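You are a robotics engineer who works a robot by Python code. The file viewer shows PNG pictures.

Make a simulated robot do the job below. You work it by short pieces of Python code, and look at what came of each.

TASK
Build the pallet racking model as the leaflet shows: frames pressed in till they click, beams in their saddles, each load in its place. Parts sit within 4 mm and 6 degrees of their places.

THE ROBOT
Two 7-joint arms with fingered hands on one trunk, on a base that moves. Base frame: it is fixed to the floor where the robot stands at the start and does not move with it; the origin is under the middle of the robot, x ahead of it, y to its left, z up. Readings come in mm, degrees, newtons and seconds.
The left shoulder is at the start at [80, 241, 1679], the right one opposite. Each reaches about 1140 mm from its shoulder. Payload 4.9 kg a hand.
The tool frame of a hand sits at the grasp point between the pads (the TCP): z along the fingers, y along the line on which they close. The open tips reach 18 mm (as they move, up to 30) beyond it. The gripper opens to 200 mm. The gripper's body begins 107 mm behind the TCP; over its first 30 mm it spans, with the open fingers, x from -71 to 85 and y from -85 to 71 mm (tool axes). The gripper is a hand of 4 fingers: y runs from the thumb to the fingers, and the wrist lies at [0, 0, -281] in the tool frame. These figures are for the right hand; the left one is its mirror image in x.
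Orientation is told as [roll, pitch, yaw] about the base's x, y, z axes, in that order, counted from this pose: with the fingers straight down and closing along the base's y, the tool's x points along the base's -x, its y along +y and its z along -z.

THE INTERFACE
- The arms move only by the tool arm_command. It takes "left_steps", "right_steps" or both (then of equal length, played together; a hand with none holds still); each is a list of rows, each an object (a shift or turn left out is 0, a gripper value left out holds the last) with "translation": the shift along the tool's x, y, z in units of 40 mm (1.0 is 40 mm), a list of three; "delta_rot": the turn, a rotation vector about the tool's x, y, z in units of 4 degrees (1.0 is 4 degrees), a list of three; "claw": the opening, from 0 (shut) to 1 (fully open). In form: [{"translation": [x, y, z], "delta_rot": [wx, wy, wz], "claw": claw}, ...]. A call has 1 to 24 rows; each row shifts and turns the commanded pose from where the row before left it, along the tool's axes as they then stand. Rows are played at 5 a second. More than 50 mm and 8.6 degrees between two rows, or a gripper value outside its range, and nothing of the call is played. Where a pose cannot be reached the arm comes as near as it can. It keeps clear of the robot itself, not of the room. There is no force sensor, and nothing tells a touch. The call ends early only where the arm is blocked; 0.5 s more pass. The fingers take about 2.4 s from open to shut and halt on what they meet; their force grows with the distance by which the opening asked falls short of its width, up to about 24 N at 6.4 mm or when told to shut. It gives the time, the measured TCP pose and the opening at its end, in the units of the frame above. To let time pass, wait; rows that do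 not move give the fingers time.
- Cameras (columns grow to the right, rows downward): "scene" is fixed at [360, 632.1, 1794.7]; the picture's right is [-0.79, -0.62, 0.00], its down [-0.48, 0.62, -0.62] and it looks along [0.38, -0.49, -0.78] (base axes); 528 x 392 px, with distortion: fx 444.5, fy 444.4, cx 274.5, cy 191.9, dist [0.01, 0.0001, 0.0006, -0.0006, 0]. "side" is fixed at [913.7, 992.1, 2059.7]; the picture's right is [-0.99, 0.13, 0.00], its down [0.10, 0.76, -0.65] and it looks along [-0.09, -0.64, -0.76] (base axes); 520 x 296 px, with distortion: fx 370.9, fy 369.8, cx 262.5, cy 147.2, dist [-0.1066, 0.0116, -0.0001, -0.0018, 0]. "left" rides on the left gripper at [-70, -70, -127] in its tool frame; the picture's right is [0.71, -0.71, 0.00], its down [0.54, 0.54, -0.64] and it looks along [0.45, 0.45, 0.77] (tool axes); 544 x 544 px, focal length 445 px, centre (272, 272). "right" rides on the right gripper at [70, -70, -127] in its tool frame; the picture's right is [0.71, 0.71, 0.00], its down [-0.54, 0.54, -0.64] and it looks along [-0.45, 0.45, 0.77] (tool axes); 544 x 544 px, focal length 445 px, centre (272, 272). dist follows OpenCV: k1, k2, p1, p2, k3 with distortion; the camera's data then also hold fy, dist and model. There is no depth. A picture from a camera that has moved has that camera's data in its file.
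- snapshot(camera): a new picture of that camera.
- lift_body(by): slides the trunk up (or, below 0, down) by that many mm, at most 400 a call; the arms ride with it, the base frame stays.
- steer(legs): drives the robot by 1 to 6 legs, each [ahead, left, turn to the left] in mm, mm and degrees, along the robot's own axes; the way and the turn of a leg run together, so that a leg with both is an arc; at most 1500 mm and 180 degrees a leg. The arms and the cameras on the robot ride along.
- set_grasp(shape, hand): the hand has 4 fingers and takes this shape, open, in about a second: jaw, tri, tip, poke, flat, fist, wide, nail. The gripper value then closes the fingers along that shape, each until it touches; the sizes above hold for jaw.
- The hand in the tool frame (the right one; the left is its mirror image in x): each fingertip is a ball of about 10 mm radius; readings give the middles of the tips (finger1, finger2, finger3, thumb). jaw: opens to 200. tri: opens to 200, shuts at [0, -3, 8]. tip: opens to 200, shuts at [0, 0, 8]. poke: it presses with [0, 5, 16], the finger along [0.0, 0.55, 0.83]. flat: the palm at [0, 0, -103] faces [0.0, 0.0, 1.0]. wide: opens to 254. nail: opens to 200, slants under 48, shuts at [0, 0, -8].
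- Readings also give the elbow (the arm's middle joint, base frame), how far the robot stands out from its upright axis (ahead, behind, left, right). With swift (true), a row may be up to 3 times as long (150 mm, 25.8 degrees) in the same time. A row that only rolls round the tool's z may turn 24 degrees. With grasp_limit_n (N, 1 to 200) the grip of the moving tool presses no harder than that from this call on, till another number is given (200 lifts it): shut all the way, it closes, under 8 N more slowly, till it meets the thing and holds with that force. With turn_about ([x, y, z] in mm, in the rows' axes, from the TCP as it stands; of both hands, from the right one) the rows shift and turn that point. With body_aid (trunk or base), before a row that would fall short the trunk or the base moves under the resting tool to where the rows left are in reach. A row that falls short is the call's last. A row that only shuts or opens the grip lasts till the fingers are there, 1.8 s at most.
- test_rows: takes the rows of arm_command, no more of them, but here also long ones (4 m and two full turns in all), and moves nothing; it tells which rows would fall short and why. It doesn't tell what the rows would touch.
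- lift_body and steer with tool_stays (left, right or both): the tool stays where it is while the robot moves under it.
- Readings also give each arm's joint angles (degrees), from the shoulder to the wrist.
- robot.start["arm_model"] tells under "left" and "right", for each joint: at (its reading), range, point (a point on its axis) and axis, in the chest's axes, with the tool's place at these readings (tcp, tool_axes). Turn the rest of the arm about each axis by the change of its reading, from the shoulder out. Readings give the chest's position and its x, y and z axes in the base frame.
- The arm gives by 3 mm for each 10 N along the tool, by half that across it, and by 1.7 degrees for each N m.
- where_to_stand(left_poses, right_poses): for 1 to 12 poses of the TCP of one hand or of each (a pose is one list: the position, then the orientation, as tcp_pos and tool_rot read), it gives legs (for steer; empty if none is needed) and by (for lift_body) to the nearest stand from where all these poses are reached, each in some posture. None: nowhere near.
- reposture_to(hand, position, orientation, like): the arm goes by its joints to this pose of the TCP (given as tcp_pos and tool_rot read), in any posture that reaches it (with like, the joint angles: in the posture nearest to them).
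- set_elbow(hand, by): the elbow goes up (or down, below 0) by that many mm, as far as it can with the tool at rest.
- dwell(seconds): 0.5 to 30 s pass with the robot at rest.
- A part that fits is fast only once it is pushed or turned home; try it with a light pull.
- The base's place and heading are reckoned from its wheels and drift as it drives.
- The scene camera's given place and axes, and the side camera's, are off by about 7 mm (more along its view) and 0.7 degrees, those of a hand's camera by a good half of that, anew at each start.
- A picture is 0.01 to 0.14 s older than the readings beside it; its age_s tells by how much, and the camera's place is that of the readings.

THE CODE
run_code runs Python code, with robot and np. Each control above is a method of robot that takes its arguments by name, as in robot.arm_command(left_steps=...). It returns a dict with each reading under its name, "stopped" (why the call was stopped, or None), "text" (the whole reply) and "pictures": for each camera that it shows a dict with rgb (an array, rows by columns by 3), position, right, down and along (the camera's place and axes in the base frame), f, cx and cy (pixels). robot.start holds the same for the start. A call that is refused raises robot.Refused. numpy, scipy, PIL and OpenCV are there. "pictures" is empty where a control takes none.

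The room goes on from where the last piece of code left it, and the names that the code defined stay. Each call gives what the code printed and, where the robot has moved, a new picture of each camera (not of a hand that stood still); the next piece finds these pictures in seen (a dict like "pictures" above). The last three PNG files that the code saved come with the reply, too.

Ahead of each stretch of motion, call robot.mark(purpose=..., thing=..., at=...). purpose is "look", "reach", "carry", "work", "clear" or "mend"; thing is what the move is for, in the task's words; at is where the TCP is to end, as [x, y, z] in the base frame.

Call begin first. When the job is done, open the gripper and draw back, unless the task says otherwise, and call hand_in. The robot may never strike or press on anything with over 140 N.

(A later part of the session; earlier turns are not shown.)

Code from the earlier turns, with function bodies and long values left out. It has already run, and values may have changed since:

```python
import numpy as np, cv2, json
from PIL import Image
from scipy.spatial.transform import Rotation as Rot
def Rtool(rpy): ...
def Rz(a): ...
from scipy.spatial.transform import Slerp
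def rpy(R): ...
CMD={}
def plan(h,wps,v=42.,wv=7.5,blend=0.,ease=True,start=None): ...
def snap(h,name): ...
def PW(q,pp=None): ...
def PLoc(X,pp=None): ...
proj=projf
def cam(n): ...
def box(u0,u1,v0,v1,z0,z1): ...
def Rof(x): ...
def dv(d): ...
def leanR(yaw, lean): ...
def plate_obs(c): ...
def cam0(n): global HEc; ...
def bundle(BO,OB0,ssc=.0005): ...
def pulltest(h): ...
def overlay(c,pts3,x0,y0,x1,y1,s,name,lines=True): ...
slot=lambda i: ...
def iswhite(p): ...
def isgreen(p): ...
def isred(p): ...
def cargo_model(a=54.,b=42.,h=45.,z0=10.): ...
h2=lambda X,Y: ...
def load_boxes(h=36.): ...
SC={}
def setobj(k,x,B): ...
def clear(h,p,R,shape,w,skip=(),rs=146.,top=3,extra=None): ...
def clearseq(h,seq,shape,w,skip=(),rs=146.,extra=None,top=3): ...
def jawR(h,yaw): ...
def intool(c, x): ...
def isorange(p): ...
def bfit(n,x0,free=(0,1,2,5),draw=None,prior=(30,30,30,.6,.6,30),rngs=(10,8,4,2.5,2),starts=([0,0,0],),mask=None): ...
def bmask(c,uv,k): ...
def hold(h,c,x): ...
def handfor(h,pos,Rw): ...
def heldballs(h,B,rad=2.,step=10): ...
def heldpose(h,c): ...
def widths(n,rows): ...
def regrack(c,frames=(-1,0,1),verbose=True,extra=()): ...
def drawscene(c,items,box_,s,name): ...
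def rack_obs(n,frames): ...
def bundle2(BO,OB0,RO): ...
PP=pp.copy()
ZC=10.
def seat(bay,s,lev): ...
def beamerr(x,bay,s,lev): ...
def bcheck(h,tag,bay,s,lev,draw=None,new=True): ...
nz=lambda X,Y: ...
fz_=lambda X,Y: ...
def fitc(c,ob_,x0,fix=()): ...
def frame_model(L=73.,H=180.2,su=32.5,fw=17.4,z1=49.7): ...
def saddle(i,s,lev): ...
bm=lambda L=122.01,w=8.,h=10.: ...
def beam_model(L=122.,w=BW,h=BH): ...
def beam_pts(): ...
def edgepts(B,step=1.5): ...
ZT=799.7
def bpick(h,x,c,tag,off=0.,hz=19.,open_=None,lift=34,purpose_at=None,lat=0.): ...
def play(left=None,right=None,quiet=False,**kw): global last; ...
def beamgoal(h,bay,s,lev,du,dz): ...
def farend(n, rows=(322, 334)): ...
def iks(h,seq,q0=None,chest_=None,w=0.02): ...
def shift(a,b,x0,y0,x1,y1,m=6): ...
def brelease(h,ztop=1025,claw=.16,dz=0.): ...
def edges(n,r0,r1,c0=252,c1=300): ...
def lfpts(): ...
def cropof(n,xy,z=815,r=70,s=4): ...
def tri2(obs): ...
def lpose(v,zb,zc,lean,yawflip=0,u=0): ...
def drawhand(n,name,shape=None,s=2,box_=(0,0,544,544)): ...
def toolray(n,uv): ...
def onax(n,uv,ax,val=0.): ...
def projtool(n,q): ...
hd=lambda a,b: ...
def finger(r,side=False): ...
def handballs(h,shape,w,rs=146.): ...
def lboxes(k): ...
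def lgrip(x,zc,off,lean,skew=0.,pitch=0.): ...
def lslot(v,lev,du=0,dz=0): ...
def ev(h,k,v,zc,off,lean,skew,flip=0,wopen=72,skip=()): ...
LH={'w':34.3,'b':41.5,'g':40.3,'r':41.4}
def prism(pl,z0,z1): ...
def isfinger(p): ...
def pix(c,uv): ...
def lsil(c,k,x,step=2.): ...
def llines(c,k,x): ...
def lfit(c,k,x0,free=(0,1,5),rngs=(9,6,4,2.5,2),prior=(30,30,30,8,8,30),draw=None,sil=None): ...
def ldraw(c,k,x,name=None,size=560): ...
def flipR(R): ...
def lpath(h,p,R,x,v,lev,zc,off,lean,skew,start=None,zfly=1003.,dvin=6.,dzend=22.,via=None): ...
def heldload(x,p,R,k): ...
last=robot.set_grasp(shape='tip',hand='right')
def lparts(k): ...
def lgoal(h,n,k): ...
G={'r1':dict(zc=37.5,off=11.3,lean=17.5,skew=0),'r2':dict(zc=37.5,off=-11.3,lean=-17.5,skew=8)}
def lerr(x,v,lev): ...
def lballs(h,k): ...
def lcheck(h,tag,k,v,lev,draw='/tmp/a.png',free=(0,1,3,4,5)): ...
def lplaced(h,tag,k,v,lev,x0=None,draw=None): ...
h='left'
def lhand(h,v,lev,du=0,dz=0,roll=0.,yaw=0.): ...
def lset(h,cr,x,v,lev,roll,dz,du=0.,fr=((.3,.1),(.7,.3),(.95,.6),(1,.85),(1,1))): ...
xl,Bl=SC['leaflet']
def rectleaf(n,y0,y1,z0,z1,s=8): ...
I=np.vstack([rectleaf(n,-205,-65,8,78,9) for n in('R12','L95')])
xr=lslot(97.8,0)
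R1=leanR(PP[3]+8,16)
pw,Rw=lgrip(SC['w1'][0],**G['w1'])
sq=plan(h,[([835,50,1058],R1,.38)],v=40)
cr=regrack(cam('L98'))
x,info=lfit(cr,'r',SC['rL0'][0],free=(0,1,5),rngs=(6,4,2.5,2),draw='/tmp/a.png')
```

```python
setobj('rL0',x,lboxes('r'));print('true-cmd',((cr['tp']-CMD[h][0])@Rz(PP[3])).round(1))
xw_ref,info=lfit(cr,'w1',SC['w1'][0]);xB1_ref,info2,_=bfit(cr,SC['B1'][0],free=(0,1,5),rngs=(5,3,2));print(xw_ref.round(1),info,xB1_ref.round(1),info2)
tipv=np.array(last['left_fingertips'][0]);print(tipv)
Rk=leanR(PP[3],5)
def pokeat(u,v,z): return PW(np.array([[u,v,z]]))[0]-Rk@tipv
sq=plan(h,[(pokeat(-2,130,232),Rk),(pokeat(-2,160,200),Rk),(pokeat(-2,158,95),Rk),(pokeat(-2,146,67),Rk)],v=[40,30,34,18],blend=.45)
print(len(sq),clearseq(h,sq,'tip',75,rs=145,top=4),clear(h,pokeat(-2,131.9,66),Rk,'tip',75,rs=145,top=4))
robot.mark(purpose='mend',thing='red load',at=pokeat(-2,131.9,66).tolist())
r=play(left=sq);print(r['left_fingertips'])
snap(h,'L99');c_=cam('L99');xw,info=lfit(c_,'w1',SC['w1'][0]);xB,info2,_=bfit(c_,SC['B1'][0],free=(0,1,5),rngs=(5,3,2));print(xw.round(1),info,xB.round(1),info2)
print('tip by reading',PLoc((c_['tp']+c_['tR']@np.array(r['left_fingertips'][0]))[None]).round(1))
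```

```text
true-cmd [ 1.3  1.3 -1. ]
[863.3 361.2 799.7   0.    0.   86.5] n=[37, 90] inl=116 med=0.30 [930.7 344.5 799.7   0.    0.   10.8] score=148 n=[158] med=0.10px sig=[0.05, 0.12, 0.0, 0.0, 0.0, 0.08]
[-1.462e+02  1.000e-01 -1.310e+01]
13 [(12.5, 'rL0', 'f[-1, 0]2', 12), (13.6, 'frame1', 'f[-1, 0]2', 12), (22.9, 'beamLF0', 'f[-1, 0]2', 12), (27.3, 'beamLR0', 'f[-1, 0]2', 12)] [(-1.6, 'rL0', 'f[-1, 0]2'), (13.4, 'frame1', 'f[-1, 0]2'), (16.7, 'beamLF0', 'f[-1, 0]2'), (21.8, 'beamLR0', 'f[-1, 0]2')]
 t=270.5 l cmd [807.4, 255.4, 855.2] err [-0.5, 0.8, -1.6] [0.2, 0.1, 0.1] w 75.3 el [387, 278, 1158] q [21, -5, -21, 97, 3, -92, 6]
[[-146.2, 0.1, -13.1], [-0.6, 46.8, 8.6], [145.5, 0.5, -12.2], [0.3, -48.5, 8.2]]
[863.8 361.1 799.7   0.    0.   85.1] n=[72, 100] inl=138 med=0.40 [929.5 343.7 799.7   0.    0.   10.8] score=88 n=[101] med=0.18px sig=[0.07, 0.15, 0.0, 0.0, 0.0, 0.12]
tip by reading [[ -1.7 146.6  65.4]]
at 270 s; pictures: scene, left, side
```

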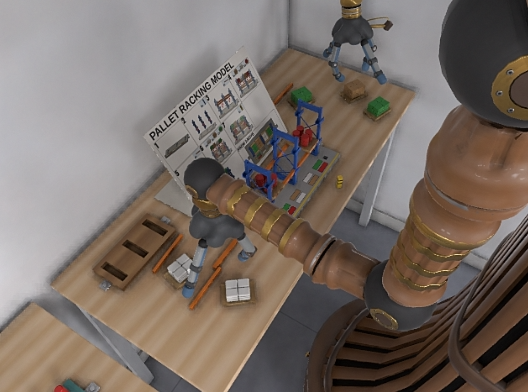

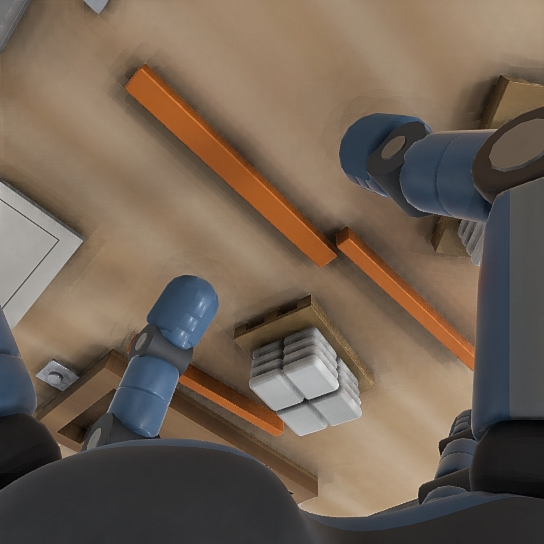

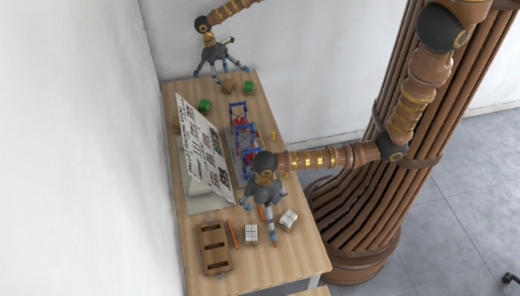

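```python
def scn(): return robot.snapshot(camera='scene')['pictures']['scene']
sA=scn();p0,R0=CMD[h]
r=play(left=[(p0+dv([0,-d,.9]),R0,None) for d in(5,9,11.5,13.2,14.7)]);print(r['left_fingertips'])
sB=scn()
def redness(I): g=I.astype(np.float32);return (g[...,0]-g[...,1])/(g.sum(2)+15)
print(shift(redness(sA['rgb']),redness(sB['rgb']),250,170,275,192,3),'right red',shift(redness(sA['rgb']),redness(sB['rgb']),294,126,315,148,3))
try:
    print('px per mm v',np.diff(proj(sA,PW(np.array([[0,95,100],[0,94,100.]]))),axis=0))
except Exception as e_: print(e_)
print('tip by reading',PLoc((np.array(r['left_tcp_pos'])+Rtool(r['left_tool_rot'])@np.array(r['left_fingertips'][0]))[None]).round(1))
Image.fromarray(np.hstack([cv2.resize(s_['rgb'][150:220,225:295],None,fx=8,fy=8,interpolation=cv2.INTER_CUBIC) for s_ in(sA,sB)])).save('/tmp/a.png')
```

```text
t=271.9 l cmd [809.1, 240.8, 856.1] err [0.2, 0.1, -1.3] [0.2, 0.0, 0.1] w 75.3 el [388, 280, 1161] q [20, -5, -22, 97, 3, -92, 8]
[[-146.2, 0.1, -13.1], [-0.6, 46.8, 8.6], [145.5, 0.5, -12.2], [0.3, -48.5, 8.2]]
(0.01, -0.14, 0.959) right red (-0.01, 0.01, 0.999)
px per mm v [[ 0.2049045  -0.25230233]]
tip by reading [[ -1.4 131.3  66.1]]
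at 272 s; pictures: scene, left, side, a.png
```

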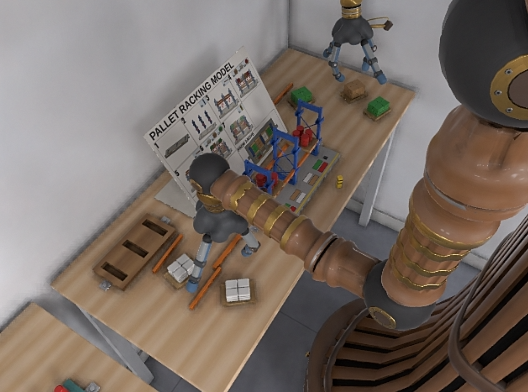

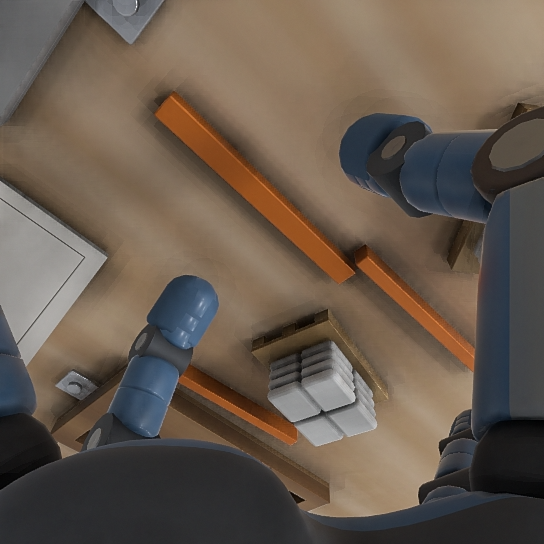

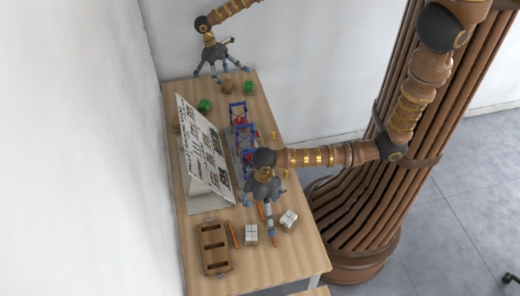

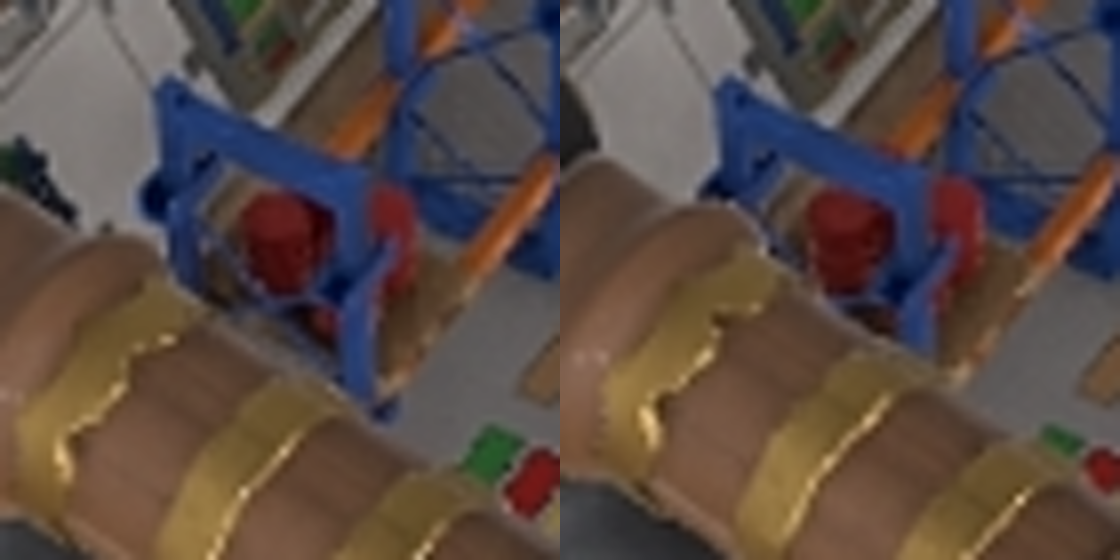

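```python
xr=lslot(94.8,0);setobj('rL0',xr,lboxes('r'));setobj('w1',[863.3,359.5,ZT,0,0,85.2],lboxes('w1'))
pw,Rw=lgrip(SC['w1'][0],**G['w1']);p0,R0=CMD[h]
sl_=plan(h,[(p0+dv([0,25,3]),R0),(p0+dv([5,75,35]),Slerp([0,1],Rot.from_matrix([R0,Rw]))(.3).as_matrix()),(pw+[0,0,45],Rw)],v=[16,26,26],blend=.5)
pb,Rb=lgoal('right','R93','b1')
sr_=plan('right',[(pb+[0,0,14],Rb,.35),(pb,Rb)],v=[12,7],ease=False)
print(len(sl_),clearseq(h,sl_[1:],'tip',75,rs=146,top=4),clearseq('right',sr_,'tip',70,skip=('b1',)))
robot.mark(purpose='reach',thing='white load',at=pw.tolist())
r=play(left=sl_,right=[(CMD['right'][0],CMD['right'][1],None)]*(len(sl_)-len(sr_)-1)+sr_)
snap('left','L100');snap('right','R100');ims=[]
for n,kk in(('L100','w1'),('R100','b1')):
    x,info=lfit(n,kk,SC[kk][0]);c_=cam(n);print(n,kk,x.round(1).tolist(),info,'contact in load',((c_['tp']+c_['tR']@[0,0,ZC]-x[:3])@Rof(x)).round(1));ims.append(ldraw(c_,kk,x));setobj(kk,x,lboxes(kk))
Image.fromarray(np.hstack(ims)).save('/tmp/a.png');print(r['right_fingertips'])
```

```text
13 [(11.3, 'rL0', 'f[-1, 0]2', 0), (14.8, 'frame1', 'f[-1, 0]2', 0), (21.1, 'beamLF0', 'f[-1, 0]2', 0), (25.5, 'beamLR0', 'f[-1, 0]2', 0)] [(9.5, 'table', 'f[-1, 0]2', 4), (44.8, 'g1', 'f[1, 0]2', 4), (57.2, 'wall', 'wrist', 0)]
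 t=275.1 l cmd [846.8, 361.1, 883.5] err [0.1, -0.8, -1.3] [0.1, -0.1, 0.0] w 75.3 el [384, 272, 1162] q [35, -6, -21, 101, 3, -84, 66]
 t=275.1 r cmd [905.2, -487.8, 844.6] err [1.5, 0.2, 0.2] [-0.1, -0.2, -0.1] w 70.1 el [629, -460, 1348] q [54, 55, -101, 43, 76, -72, -74]
L100 w1 [860.9, 357.0, 799.7, 0.0, 0.0, 85.0] n=[114, 83] inl=180 med=0.17 contact in load [ 2.4 13.3 72.8]
R100 b1 [890.8, -482.6, 799.7, 0.0, 0.0, 70.2] n=[90] inl=93 med=0.28 contact in load [  0.7 -14.8  35.3]
[[144.7, -0.1, -13.1], [0.0, 43.6, 8.1], [-145.8, -0.1, -13.3], [-0.4, -45.0, 8.0]]
at 275 s; pictures: scene, right, left, side, a.png
```

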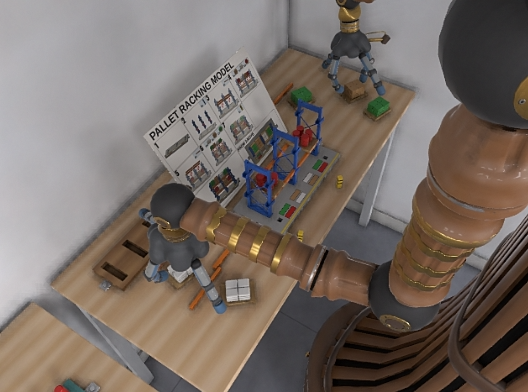

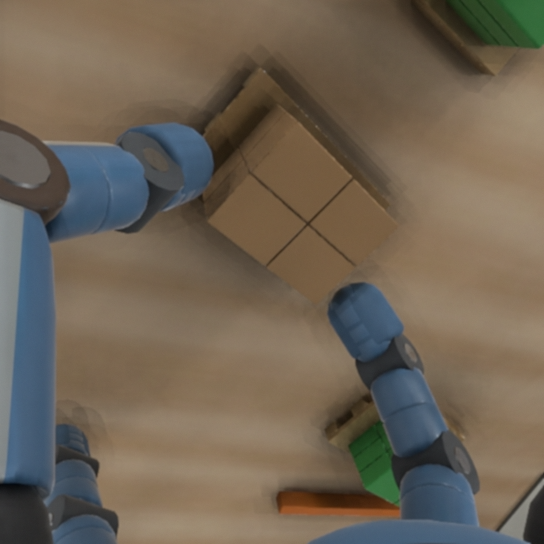

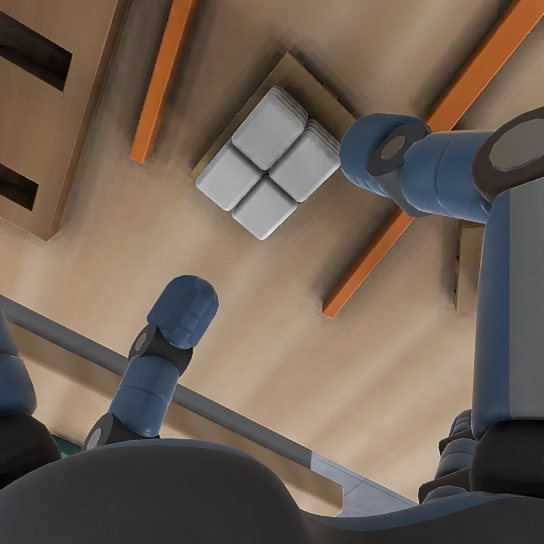

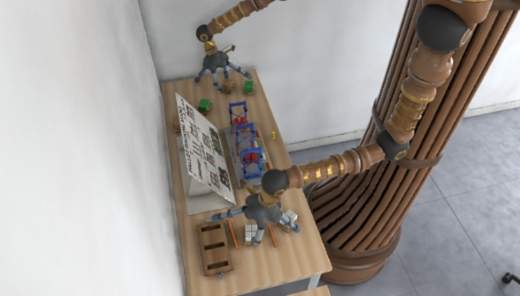

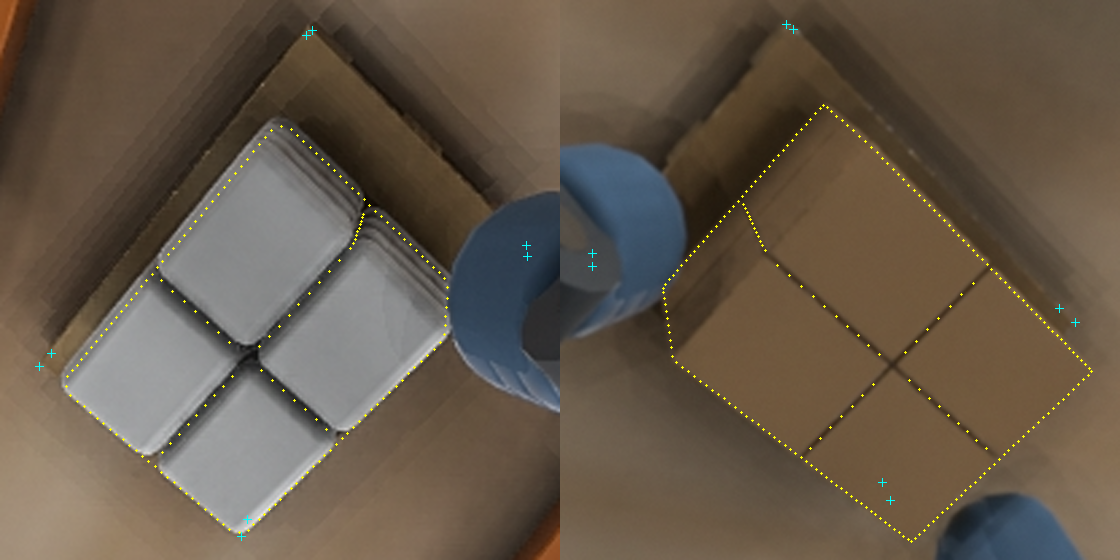

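```python
c98=regrack(cam('L98'),verbose=False)
for hh in(34.3,36,38,40):
    LH['w']=hh;print(hh,[(lfit(c_,'w1',SC['w1'][0])[0][[0,1]].round(1).tolist()) for c_ in(c98,cam('L99'),cam('L100'),cam('L76'),cam('L59'),cam('L85'))],lfit('L100','w1',SC['w1'][0])[1])
LH['w']=38;x,info=lfit('L99','w1',SC['w1'][0]);I1=ldraw(cam('L99'),'w1',x);x,info=lfit('L100','w1',SC['w1'][0]);I2=ldraw(cam('L100'),'w1',x)
Image.fromarray(np.hstack([I1,I2])).save('/tmp/a.png')
```

```text
34.3 [[863.3, 361.3], [863.8, 361.1], [860.9, 357.0], [861.6, 357.9], [860.7, 357.5], [867.1, 357.1]] n=[114, 83] inl=180 med=0.17
36 [[862.9, 359.6], [862.5, 359.2], [861.1, 356.2], [862.0, 357.3], [861.0, 357.0], [864.9, 357.2]] n=[113, 84] inl=194 med=0.09
38 [[862.3, 357.6], [860.9, 357.0], [861.5, 355.3], [862.6, 356.6], [861.4, 356.4], [862.3, 357.3]] n=[139, 86] inl=173 med=0.29
40 [[861.8, 355.8], [859.2, 353.8], [861.9, 354.1], [863.1, 355.9], [861.9, 355.6], [859.7, 357.4]] n=[141, 88] inl=168 med=0.28
at 275 s; pictures: a.png
```

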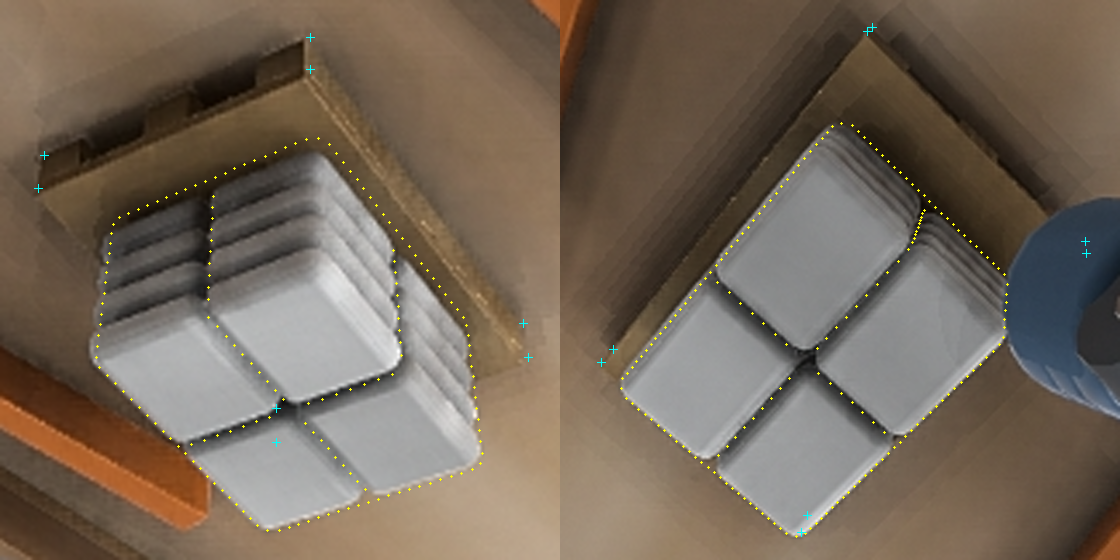

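```python
LH['w']=38.3
def lboxes(k):
    pal=box(-40,40,-26.7,26.7,0,9.3)
    if k[0]=='r': return np.array([pal]+[box(a-10.3*f,a+10.3*f,b-10.3*g_,b+10.3*g_,8,41.4) for a in(-13.9,13.9) for b in(-10.9,10.9) for f,g_ in((1,.42),(.42,1),(.78,.78))])
    return np.array([pal,box(-28,28,-21.7,21.7,8,LH[k[0]])])
for kk in('rL0','rR0','b1','b2','g1','g2'): setobj(kk,SC[kk][0],lboxes(kk))
x,info=lfit('L100','w1',SC['w1'][0]);setobj('w1',x+[0,.7,0,0,0,0],lboxes('w1'))
xs=[lfit(n,'w2',SC['w2'][0])[0] for n in('L85','L86','L58')];print(np.round(xs,1));setobj('w2',np.mean(xs[:2],0),lboxes('w2'))
G['w1']=dict(zc=31.5,off=14,lean=13,skew=-5);pw,Rw=lgoal('left','L100','w1');print([clear('left',pw,Rw,'tip',56,rs=rs,skip=('w1',),top=2) for rs in(146,122)])
sl_=plan('left',[(pw+[0,0,14],Rw,.35),(pw,Rw)],v=[12,7],ease=False)
h='right';k='b1';pr,Rr=CMD[h]
robot.mark(purpose='reach',thing='brown load',at=pr.tolist())
r=play(left=sl_,grasp_limit_n=200)
r=play(right=[(pr,Rr,.24),(pr,Rr,None)],grasp_limit_n=6);print(r['right_fingertips'])
robot.mark(purpose='carry',thing='brown load',at=lgrip(lslot(-36.8,0),**G['b1'])[0].tolist())
r=play(right=[(pr+[0,0,z],Rr,None) for z in(2,6,13,22)]);print(r['right_fingertips'])
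snap(h,'R101');c_=cam('R101');dz=(c_['tp']-cam('R100')['tp'])[2]
x,info=lfit('R101',k,SC[k][0]+[0,0,dz-.2,0,0,0],free=(0,1,3,4,5));print(dz,x.round(1).tolist(),info,'contact in load',((c_['tp']+c_['tR']@[0,0,ZC]-x[:3])@Rof(x)).round(1));hold(h,c_,x)
snap('left','L101');xw,info=lfit('L101','w1',SC['w1'][0]);cl=cam('L101');print(xw.round(1),info,((cl['tp']+cl['tR']@[0,0,ZC]-xw[:3])@Rof(xw)).round(1));setobj('w1',xw,lboxes('w1'))
Image.fromarray(np.hstack([ldraw(c_,k,x),ldraw(cl,'w1',xw)])).save('/tmp/a.png')
```

```text
[[715.9 317.1 799.7   0.    0.   44.3]
 [716.  316.9 799.7   0.    0.   44.4]
 [715.7 315.4 799.7   0.    0.   44.4]]
[[(11.3, 'table', 'f[1, 0]2'), (18.1, 'w2', 'f[1, 0]1')], [(1.1, 'table', 'f[1, 0]2'), (5.0, 'w2', 'f[1, 0]2')]]
 t=276.5 l cmd [846.4, 357.7, 841.3] err [-1.1, -0.6, -1.0] [0.1, 0.4, 0.3] w 70.7 el [378, 273, 1157] q [34, -6, -21, 96, 3, -78, 66]
 t=278.1 r cmd [905.2, -487.8, 844.6] err [1.6, 0.3, 0.1] [-0.1, -0.2, -0.1] w 53.8 el [629, -460, 1348] q [54, 55, -101, 43, 76, -72, -74]
[[134.5, -0.4, -3.6], [0.1, 38.0, 7.7], [-131.5, 0.0, -2.7], [0.1, -34.8, 7.8]]
 t=279.4 r cmd [905.2, -487.8, 866.6] err [2.1, -1.5, 1.9] [-0.1, -0.2, 0.1] w 53.8 el [615, -478, 1360] q [56, 57, -103, 49, 76, -74, -71]
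[[115.1, 0.1, 6.0], [0.1, 38.0, 7.7], [-117.0, -0.7, 5.4], [0.1, -34.8, 7.8]]
23.242677821732514 [892.4, -482.1, 822.7, -2.2, 1.0, 70.6] n=[88] inl=89 med=0.02 contact in load [ -1.7 -15.   34.9]
[862.6 355.  799.7   0.    0.   85.1] n=[169, 86] inl=191 med=0.54 [ 0.5 14.7 30.3]
at 279 s; pictures: scene, right, left, side, a.png
```

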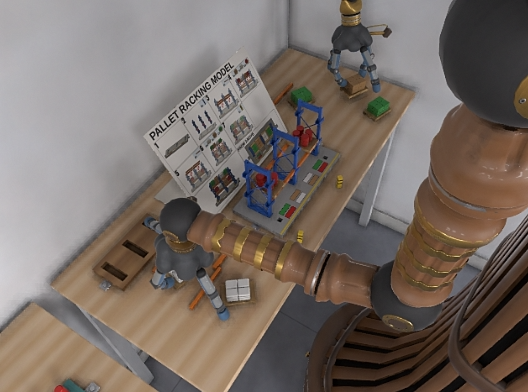

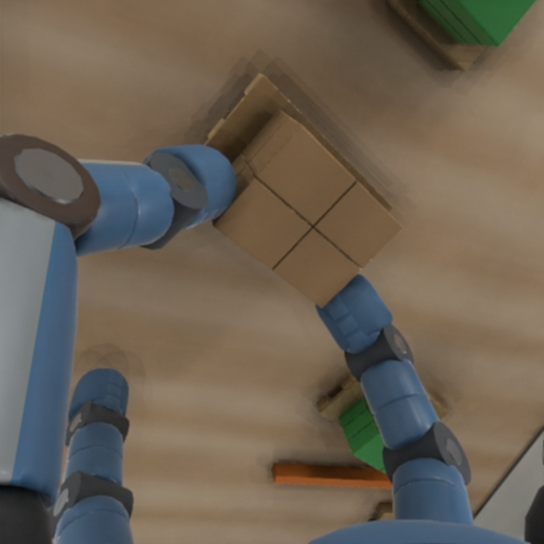

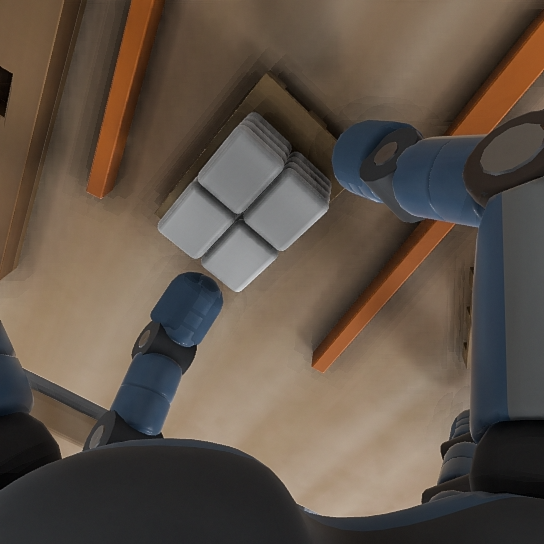

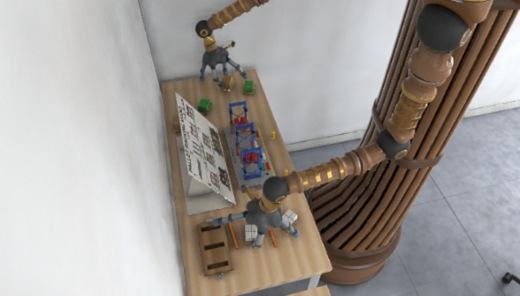

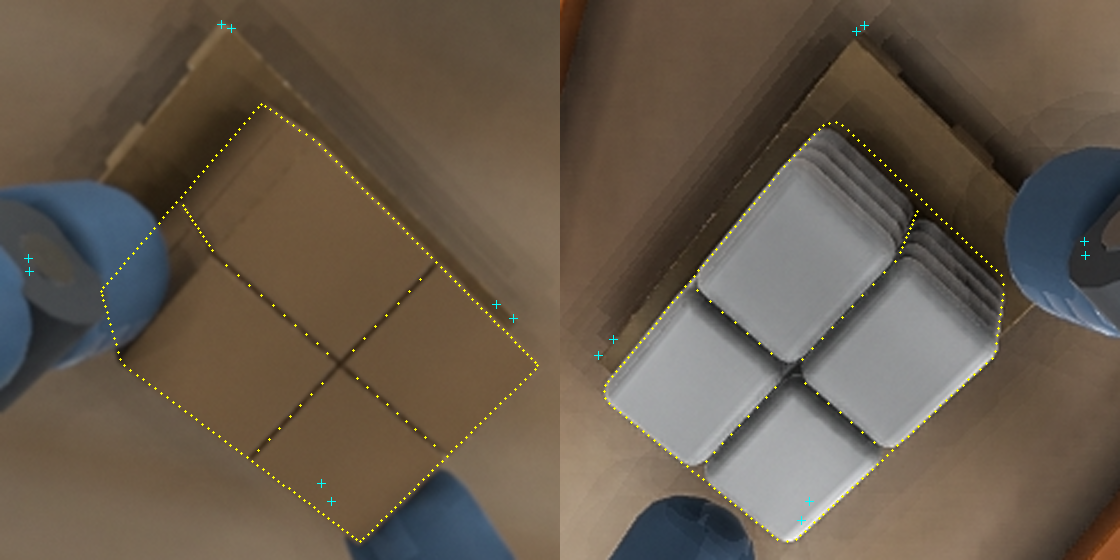

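```python
LH['w']=37.4;LFLIP=0
for roll in(0,2,3,4):
    g,Rg=lhand(h,-36.8,0,0,.3+26.7*np.sin(np.radians(roll)),roll);print(roll,rpy(Rg).round(1),[clear(h,g,Rg,'tip',54,rs=rs,skip=(k,),top=3) for rs in(115,146)])
def lway(h,v,lev,roll,pts):
    return [lhand(h,v+dv_,lev,0,dz,roll) for dv_,dz in pts]
p0,R0=CMD[h];W=lway(h,-36.8,0,2.5,[(-14,137),(-12,60),(-4,38),(-1,14)]);Rg=W[0][1];Rm=Slerp([0,1],Rot.from_matrix([R0,Rg]))
sq=plan(h,[(p0+[-4,6,40],R0),([880,-400,1010],Rm(.4).as_matrix()),([868,-260,W[0][0][2]],Rm(.85).as_matrix())]+W,v=[22,36,38,40,28,14,14],blend=.4)
print(len(sq),clearseq(h,sq,'tip',54,rs=115,skip=(k,'table'),extra=lballs(h,k),top=5))
```

```text
0 [  1.1  17.  -83.2] [[(0.9, 'frame-1', 'f[-1, 0]0'), (0.9, 'frame0', 'f[1, 0]0'), (16.4, 'rR0', 'f[0, 1]2')], [(6.4, 'frame-1', 'f[-1, 0]0'), (16.4, 'rR0', 'f[0, 1]2'), (19.5, 'frame0', 'f[1, 0]0')]]
2 [  1.1  19.  -83.2] [[(0.4, 'frame0', 'f[1, 0]0'), (4.4, 'frame-1', 'f[-1, 0]0'), (15.3, 'rR0', 'f[0, 1]2')], [(9.0, 'frame-1', 'f[-1, 0]0'), (15.3, 'rR0', 'f[0, 1]2'), (18.8, 'frame0', 'f[1, 0]0')]]
3 [  1.1  20.  -83.2] [[(0.3, 'frame0', 'f[1, 0]1'), (6.2, 'frame-1', 'f[-1, 0]0'), (14.7, 'rR0', 'f[0, 1]2')], [(10.4, 'frame-1', 'f[-1, 0]0'), (14.7, 'rR0', 'f[0, 1]2'), (18.8, 'frame0', 'f[1, 0]0')]]
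4 [  1.1  21.  -83.2] [[(-0.3, 'frame0', 'f[1, 0]1'), (8.1, 'frame-1', 'f[-1, 0]0'), (14.2, 'rR0', 'f[0, 1]2')], [(11.4, 'frame-1', 'palm'), (14.2, 'rR0', 'f[0, 1]2'), (19.0, 'frame0', 'f[1, 0]0')]]
21 [(4.2, 'rR0', 'held', 18), (5.0, 'frame0', 'held', 19), (7.6, 'frame-1', 'f[-1, 0]0', 20), (12.9, 'beamRR0', 'held', 20), (13.0, 'beamRF0', 'held', 20)]
at 279 s; pictures: none, as the robot has not moved
```

```python
r=play(right=sq[:-6],grasp_limit_n=4);print(r['right_fingertips']);del SC[k]
x,cr=lcheck(h,'102',k,-36.8,0,draw=None)
print([ (PLoc(p_[None])[0]).round(1).tolist() for p_,_,_ in sq[-7:]])
```

```text
t=283.0 r cmd [849.5, -102.8, 1036.6] err [1.0, 2.4, 1.9] [0.2, 0.2, -0.1] w 54.1 el [542, -470, 1295] q [67, 47, -102, 110, 60, -82, 39]
[[125.2, 0.3, 1.7], [0.1, 38.0, 7.7], [-125.1, 0.1, 2.2], [0.1, -34.8, 7.8]]
  rack [163, 268, 196] [-0.65, -0.84, 0.47, 0.08, -0.06, -0.04] [0.1, 0.61, 0.4]
R102 fit [0.7, -14.3, 116.8, 0.3, -0.9, -0.1] n=[90] inl=94 med=0.03 | by hold [0.5, -12.8, 116.8, 2.8, 0.1, -0.1]
  rs [125.2 125.1] [(41.0, 'frame-1', 'f[-1, 0]2'), (62.6, 'frame0', 'f[0, -1]2')]
[[-1.9, -70.1, 222.7], [-1.9, -69.4, 195.3], [-1.9, -68.3, 169.4], [-1.9, -64.1, 154.7], [-1.9, -60.3, 141.6], [-1.9, -58.5, 128.1], [-1.9, -57.7, 121.3]]
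at 283 s; pictures: scene, right, side
```

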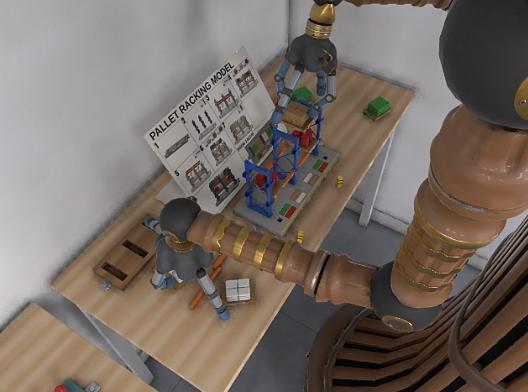

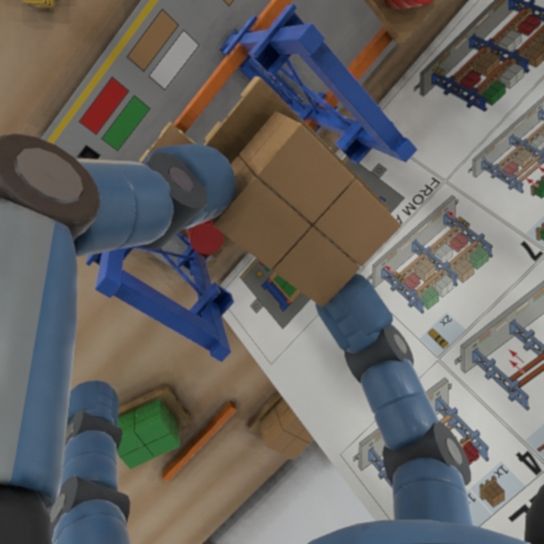

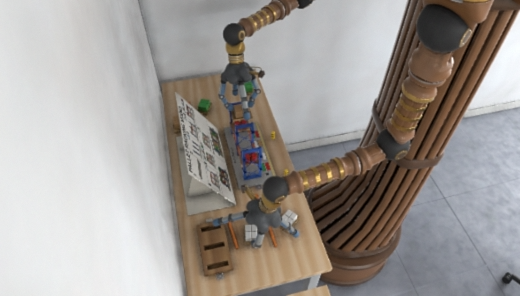

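```python
hold(h,cr,x);e=cr['tp']-CMD[h][0]
W=[(p_-e*[1,1,.5],R_) for p_,R_ in lway(h,-36.8,0,2.,[(-11,60),(-3.5,38),(-.5,13)])]
sq=plan(h,W,v=[24,14,14],blend=.3)
print(rpy(W[0][1]).round(1),clearseq(h,[(p_+e,R_,c_) for p_,R_,c_ in sq],'tip',54,rs=125,skip=('table',),extra=lballs(h,k),top=4))
r=play(right=sq);print(r['right_fingertips'])
x,cr=lcheck(h,'103',k,-36.8,0)
```

```text
[  0.   21.5 -83.6] [(4.5, 'frame0', 'held', 5), (5.0, 'rR0', 'held', 4), (11.0, 'frame-1', 'f[-1, 0]0', 6), (12.8, 'beamRF0', 'held', 6)]
 t=285.6 r cmd [848.1, -90.4, 932.9] err [0.7, -0.3, 0.5] [0.0, -0.3, 0.1] w 54.1 el [529, -442, 1266] q [67, 42, -107, 98, 58, -73, 31]
[[125.2, 0.3, 1.7], [0.1, 38.0, 7.7], [-125.1, 0.1, 2.2], [0.1, -34.8, 7.8]]
  rack [145, 293, 221] [-0.65, -0.14, -0.54, 0.01, -0.01, 0.06] [0.21, 0.44, 0.36]
R103 fit [0.1, -1.7, 12.6, 1.6, -0.1, 0.2] n=[90] inl=90 med=0.04 | by hold [0.1, -1.5, 12.6, 2.0, -0.2, 0.2]
  rs [125.2 125.1] [(11.7, 'frame-1', 'f[-1, 0]0'), (13.9, 'rR0', 'f[0, 1]2')]
at 286 s; pictures: scene, right, side, a.png
```

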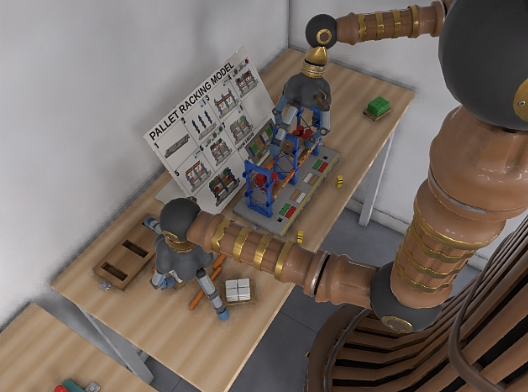

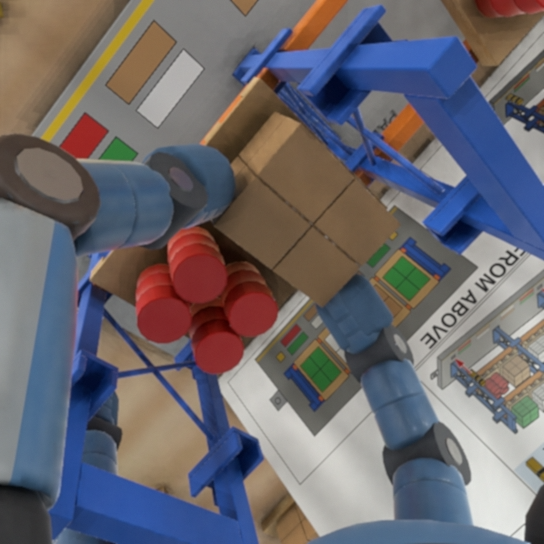

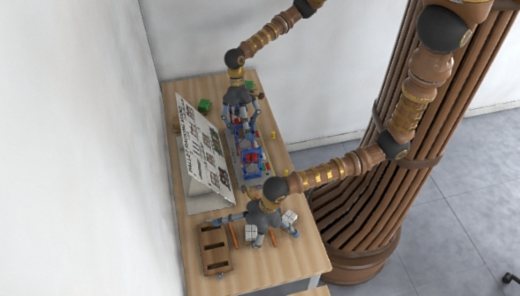

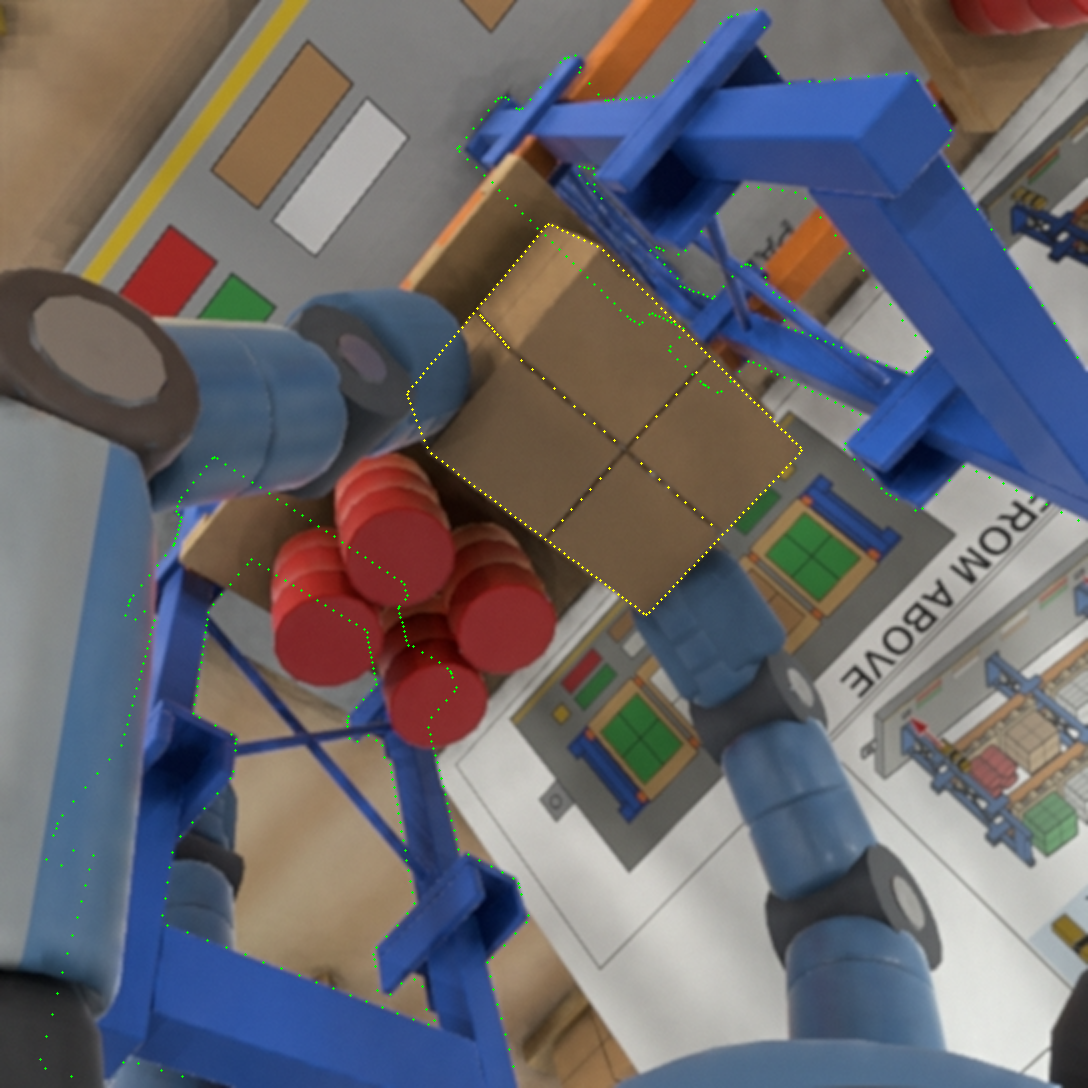

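```python
hold(h,cr,x)
r=lset(h,cr,x,-36.8,0,.8,.6,fr=((.7,.2),(1,.5),(1,.8),(1,1)));print(r['right_fingertips'])
x,cr=lcheck(h,'104',k,-36.8,0,draw=None);print('true-cmd',((cr['tp']-CMD[h][0])@Rz(PP[3])).round(1))
ee=lerr(x,-36.8,0)
if abs(ee[:2]).max()<1.6 and ee[2]<2.2:
    p0,R0=CMD[h];robot.mark(purpose='clear',thing='brown load',at=(p0+[0,0,130]).tolist())
    r=play(right=[(p0,R0,.33),(p0,R0,None)],grasp_limit_n=200);print(r['right_fingertips'])
    x,cr=lplaced(h,'105',k,-36.8,0);setobj('bR0',x,lboxes('b'));x2,info=lfit(cr,'r',SC['rR0'][0]);print('red',lerr(x2,-94.9,0),info)
```

```text
final [(5.7, 'frame0', 'f[1, 0]0'), (6.9, 'frame-1', 'f[-1, 0]0')]
 t=286.7 r cmd [847.7, -88.1, 921.2] err [0.4, 0.6, 2.0] [0.1, -0.1, -0.0] w 53.5 el [532, -437, 1265] q [66, 41, -107, 96, 57, -72, 31]
[[126.3, -0.6, 1.1], [0.1, 38.0, 7.7], [-126.1, 0.4, 1.6], [0.1, -34.8, 7.8]]
  rack [135, 288, 232] [-1.4, -0.79, -0.54, 0.05, -0.01, 0.06] [0.26, 0.62, 0.35]
R104 fit [0.5, -0.2, 1.4, -0.2, -1.5, -0.4] n=[90] inl=83 med=0.07 | by hold [-0.4, 0.5, 1.4, 1.0, 0.1, -0.2]
  rs [126.3 126.1] [(7.0, 'frame-1', 'f[-1, 0]0'), (7.2, 'frame0', 'f[1, 0]0')]
true-cmd [ 0.2 -0.2  1. ]
 t=288.3 r cmd [847.7, -88.1, 921.2] err [0.7, 0.4, 1.8] [0.1, -0.1, -0.0] w 65.1 el [532, -437, 1265] q [66, 41, -107, 96, 57, -72, 31]
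[[145.7, -0.1, -13.6], [0.0, 43.1, 8.2], [-144.8, 0.2, -12.5], [0.4, -42.0, 9.0]]
  rack [118, 297, 208] [-1.45, -0.86, -0.78, 0.05, -0.04, 0.04] [0.28, 0.52, 0.39]
R105 on beams [0.2, -0.2, 0.0, 0.0, 0.0, -0.3] n=[90] inl=83 med=0.28 | free [-2.9, 0.2, 10.2, 0.1, -3.0, -0.4] n=[89] inl=84 med=0.14
red [-0.2  0.5  0.   0.   0.   0.3] n=[133] inl=119 med=0.25
at 288 s; pictures: scene, right, side
```

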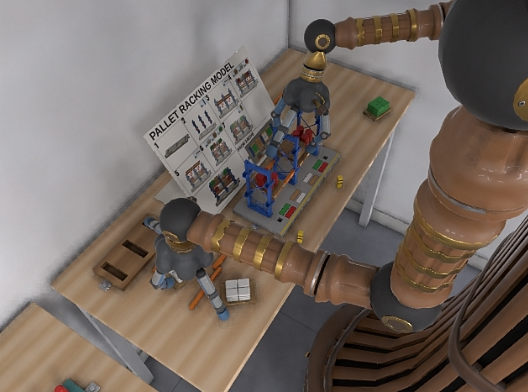

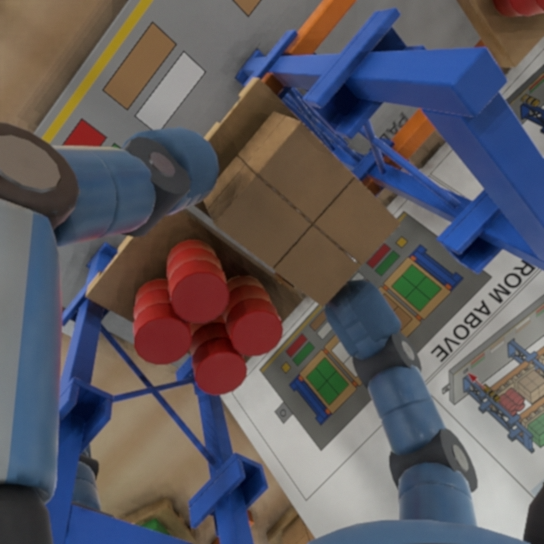

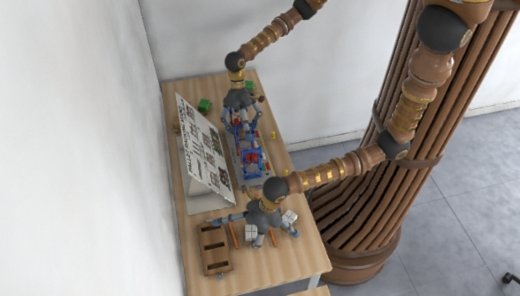

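```python
h='right';p0,R0=CMD[h];Rp=jawR('right',-83.9)
sr_=plan(h,[(p0+dv([0,-2,14]),R0),(p0+dv([0,-8,60]),R0),(p0+dv([0,-14,132]),R0),([905,-330,1040],Rtool([0,0,-105])),([940,-370,1010],Rp)],v=[12,24,34,40,30],blend=.5)
print(len(sr_),clearseq(h,sr_,'tip',65,rs=145,top=5))
r=play(right=sr_)
h='left';k='w1';pl=CMD[h][0]+[.5,0,1.0];Rl=CMD[h][1]
robot.mark(purpose='reach',thing='white load',at=pl.tolist())
r=play(left=[(pl,Rl,None),(pl,Rl,.235),(pl,Rl,None)],grasp_limit_n=4.5);print(r['left_fingertips'])
robot.mark(purpose='carry',thing='white load',at=lgrip(lslot(36.8,0),**G['w1'])[0].tolist())
r=play(left=[(pl+[0,0,z],Rl,None) for z in(3,8,16,26)]);print(r['left_fingertips'])
snap(h,'L106');c_=cam('L106')
x,info=lfit('L106',k,SC[k][0]+[0,0,25.7+(c_['tp']-CMD[h][0])[2]+.8,0,0,0],free=(0,1,3,4,5),draw='/tmp/a.png');print(x.round(1).tolist(),info,'contact in load',((c_['tp']+c_['tR']@[0,0,ZC]-x[:3])@Rof(x)).round(1));hold(h,c_,x)
print(lfit('L106',k,x,free=range(6),rngs=(3,2)))
```

```text
16 [(2.4, 'bR0', 'f[0, 1]2', 0), (9.9, 'frame-1', 'f[-1, 0]0', 0), (18.6, 'rR0', 'f[0, 1]2', 0), (20.2, 'frame0', 'f[1, 0]0', 0), (29.3, 'beamRR0', 'f[0, 1]2', 0)]
 t=292.1 r cmd [940.0, -370.0, 1010.0] err [0.2, -1.0, 0.4] [0.2, -0.3, 0.1] w 65.2 el [542, -505, 1331] q [69, 52, -93, 91, 52, -88, 62]
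 t=293.8 l cmd [846.9, 357.7, 842.3] err [0.1, -0.3, -1.4] [0.1, 0.2, 0.6] w 55.6 el [378, 275, 1161] q [34, -6, -21, 96, 3, -78, 66]
[[-135.6, 0.3, -6.2], [0.5, 35.8, 6.7], [136.3, 0.1, -5.7], [0.2, -36.3, 7.4]]
 t=295.2 l cmd [846.9, 357.7, 868.3] err [-0.2, 1.3, -0.1] [0.1, 0.2, 0.6] w 55.5 el [378, 271, 1163] q [34, -7, -20, 100, 3, -81, 66]
[[-123.6, 0.0, 1.8], [0.5, 35.8, 6.7], [124.3, -0.4, 1.2], [-0.2, -35.9, 7.9]]
[860.6, 357.3, 825.8, 1.9, -0.4, 85.1] n=[136, 86] inl=202 med=0.26 contact in load [-0.8 13.4 31.9]
(array([861.07452449, 354.78905892, 828.83625117,   2.03325879,
         0.98875291,  85.1335945 ]), 'n=[149, 86] inl=189 med=0.17')
at 295 s; pictures: scene, right, left, side, a.png
```

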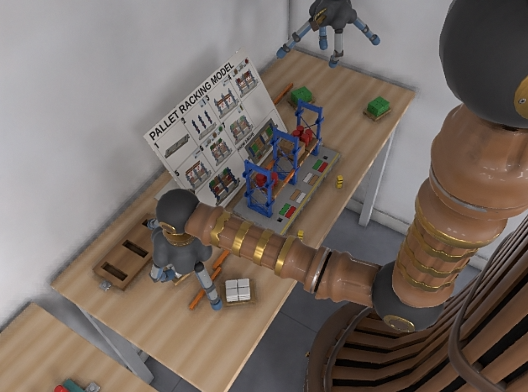

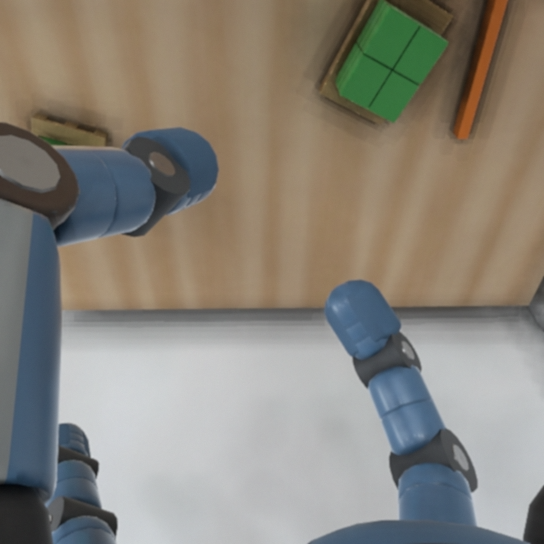

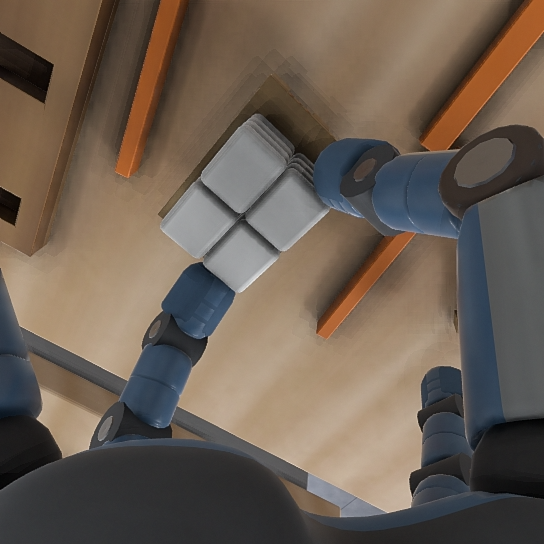

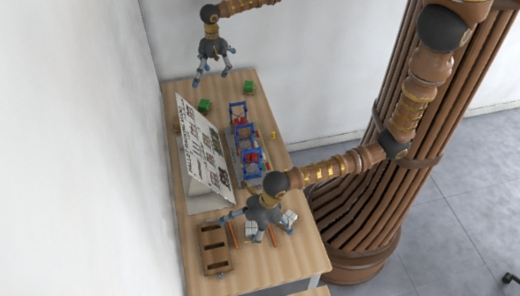

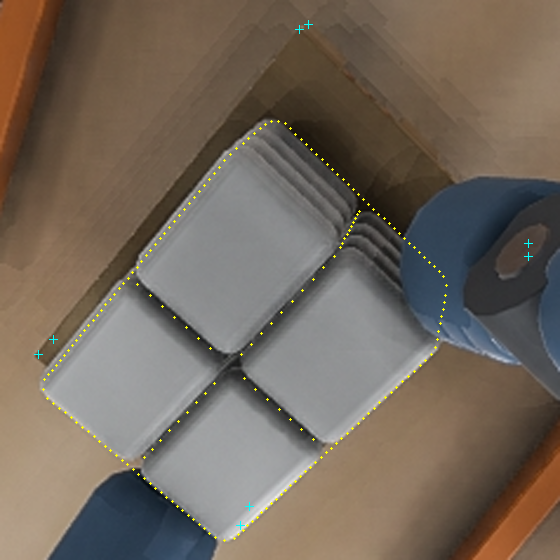

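```python
for roll in(0,-2,-3,-4):
    g,Rg=lhand(h,36.8,0,0,.3+26.7*np.sin(np.radians(-roll)),roll);print(roll,rpy(Rg).round(1),[clear(h,g,Rg,'tip',54,rs=rs,skip=(k,),top=3) for rs in(124,146)])
p0,R0=CMD[h];W=lway(h,36.8,0,-4,[(14,134),(13,100)]);Rg=W[0][1];Rm=Slerp([0,1],Rot.from_matrix([R0,Rg]))
sq=plan(h,[(p0+[0,0,40],R0),([835,300,1005],Rm(.55).as_matrix()),([826,205,W[0][0][2]],Rm(.95).as_matrix())]+W,v=[22,34,36,38,22],blend=.4)
print(len(sq),clearseq(h,sq,'tip',54,rs=124,skip=(k,'table'),extra=lballs(h,k),top=5))
```

```text
0 [ -0.2 -14.7 -88. ] [[(-2.6, 'frame1', 'f[1, 0]0'), (6.4, 'frame0', 'f[-1, 0]0'), (16.9, 'rL0', 'f[0, -1]2')], [(1.9, 'frame1', 'f[1, 0]0'), (16.9, 'rL0', 'f[0, -1]2'), (17.8, 'frame0', 'f[-1, 0]0')]]
-2 [ -0.  -16.6 -88.1] [[(0.6, 'frame1', 'f[1, 0]0'), (4.8, 'frame0', 'f[-1, 0]0'), (16.0, 'rL0', 'f[0, -1]2')], [(4.2, 'frame1', 'f[1, 0]0'), (16.0, 'rL0', 'f[0, -1]2'), (17.6, 'frame0', 'f[-1, 0]0')]]
-3 [  0.1 -17.6 -88.1] [[(2.2, 'frame1', 'f[1, 0]0'), (3.9, 'frame0', 'f[-1, 0]0'), (15.5, 'rL0', 'f[0, -1]2')], [(5.5, 'frame1', 'f[1, 0]0'), (15.5, 'rL0', 'f[0, -1]2'), (17.3, 'frame0', 'f[-1, 0]0')]]
-4 [  0.2 -18.6 -88.1] [[(3.4, 'frame0', 'f[-1, 0]0'), (4.0, 'frame1', 'f[1, 0]0'), (15.1, 'rL0', 'f[0, -1]2')], [(6.7, 'frame1', 'f[1, 0]0'), (15.1, 'rL0', 'f[0, -1]2'), (16.9, 'frame0', 'f[-1, 0]0')]]
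19 [(15.7, 'frame1', 'held', 15), (18.3, 'w2', 'f[1, 0]2', 0), (19.2, 'frame0', 'held', 18), (31.8, 'B1', 'held', 0), (34.1, 'B3', 'held', 0)]
at 295 s; pictures: none, as the robot has not moved
```

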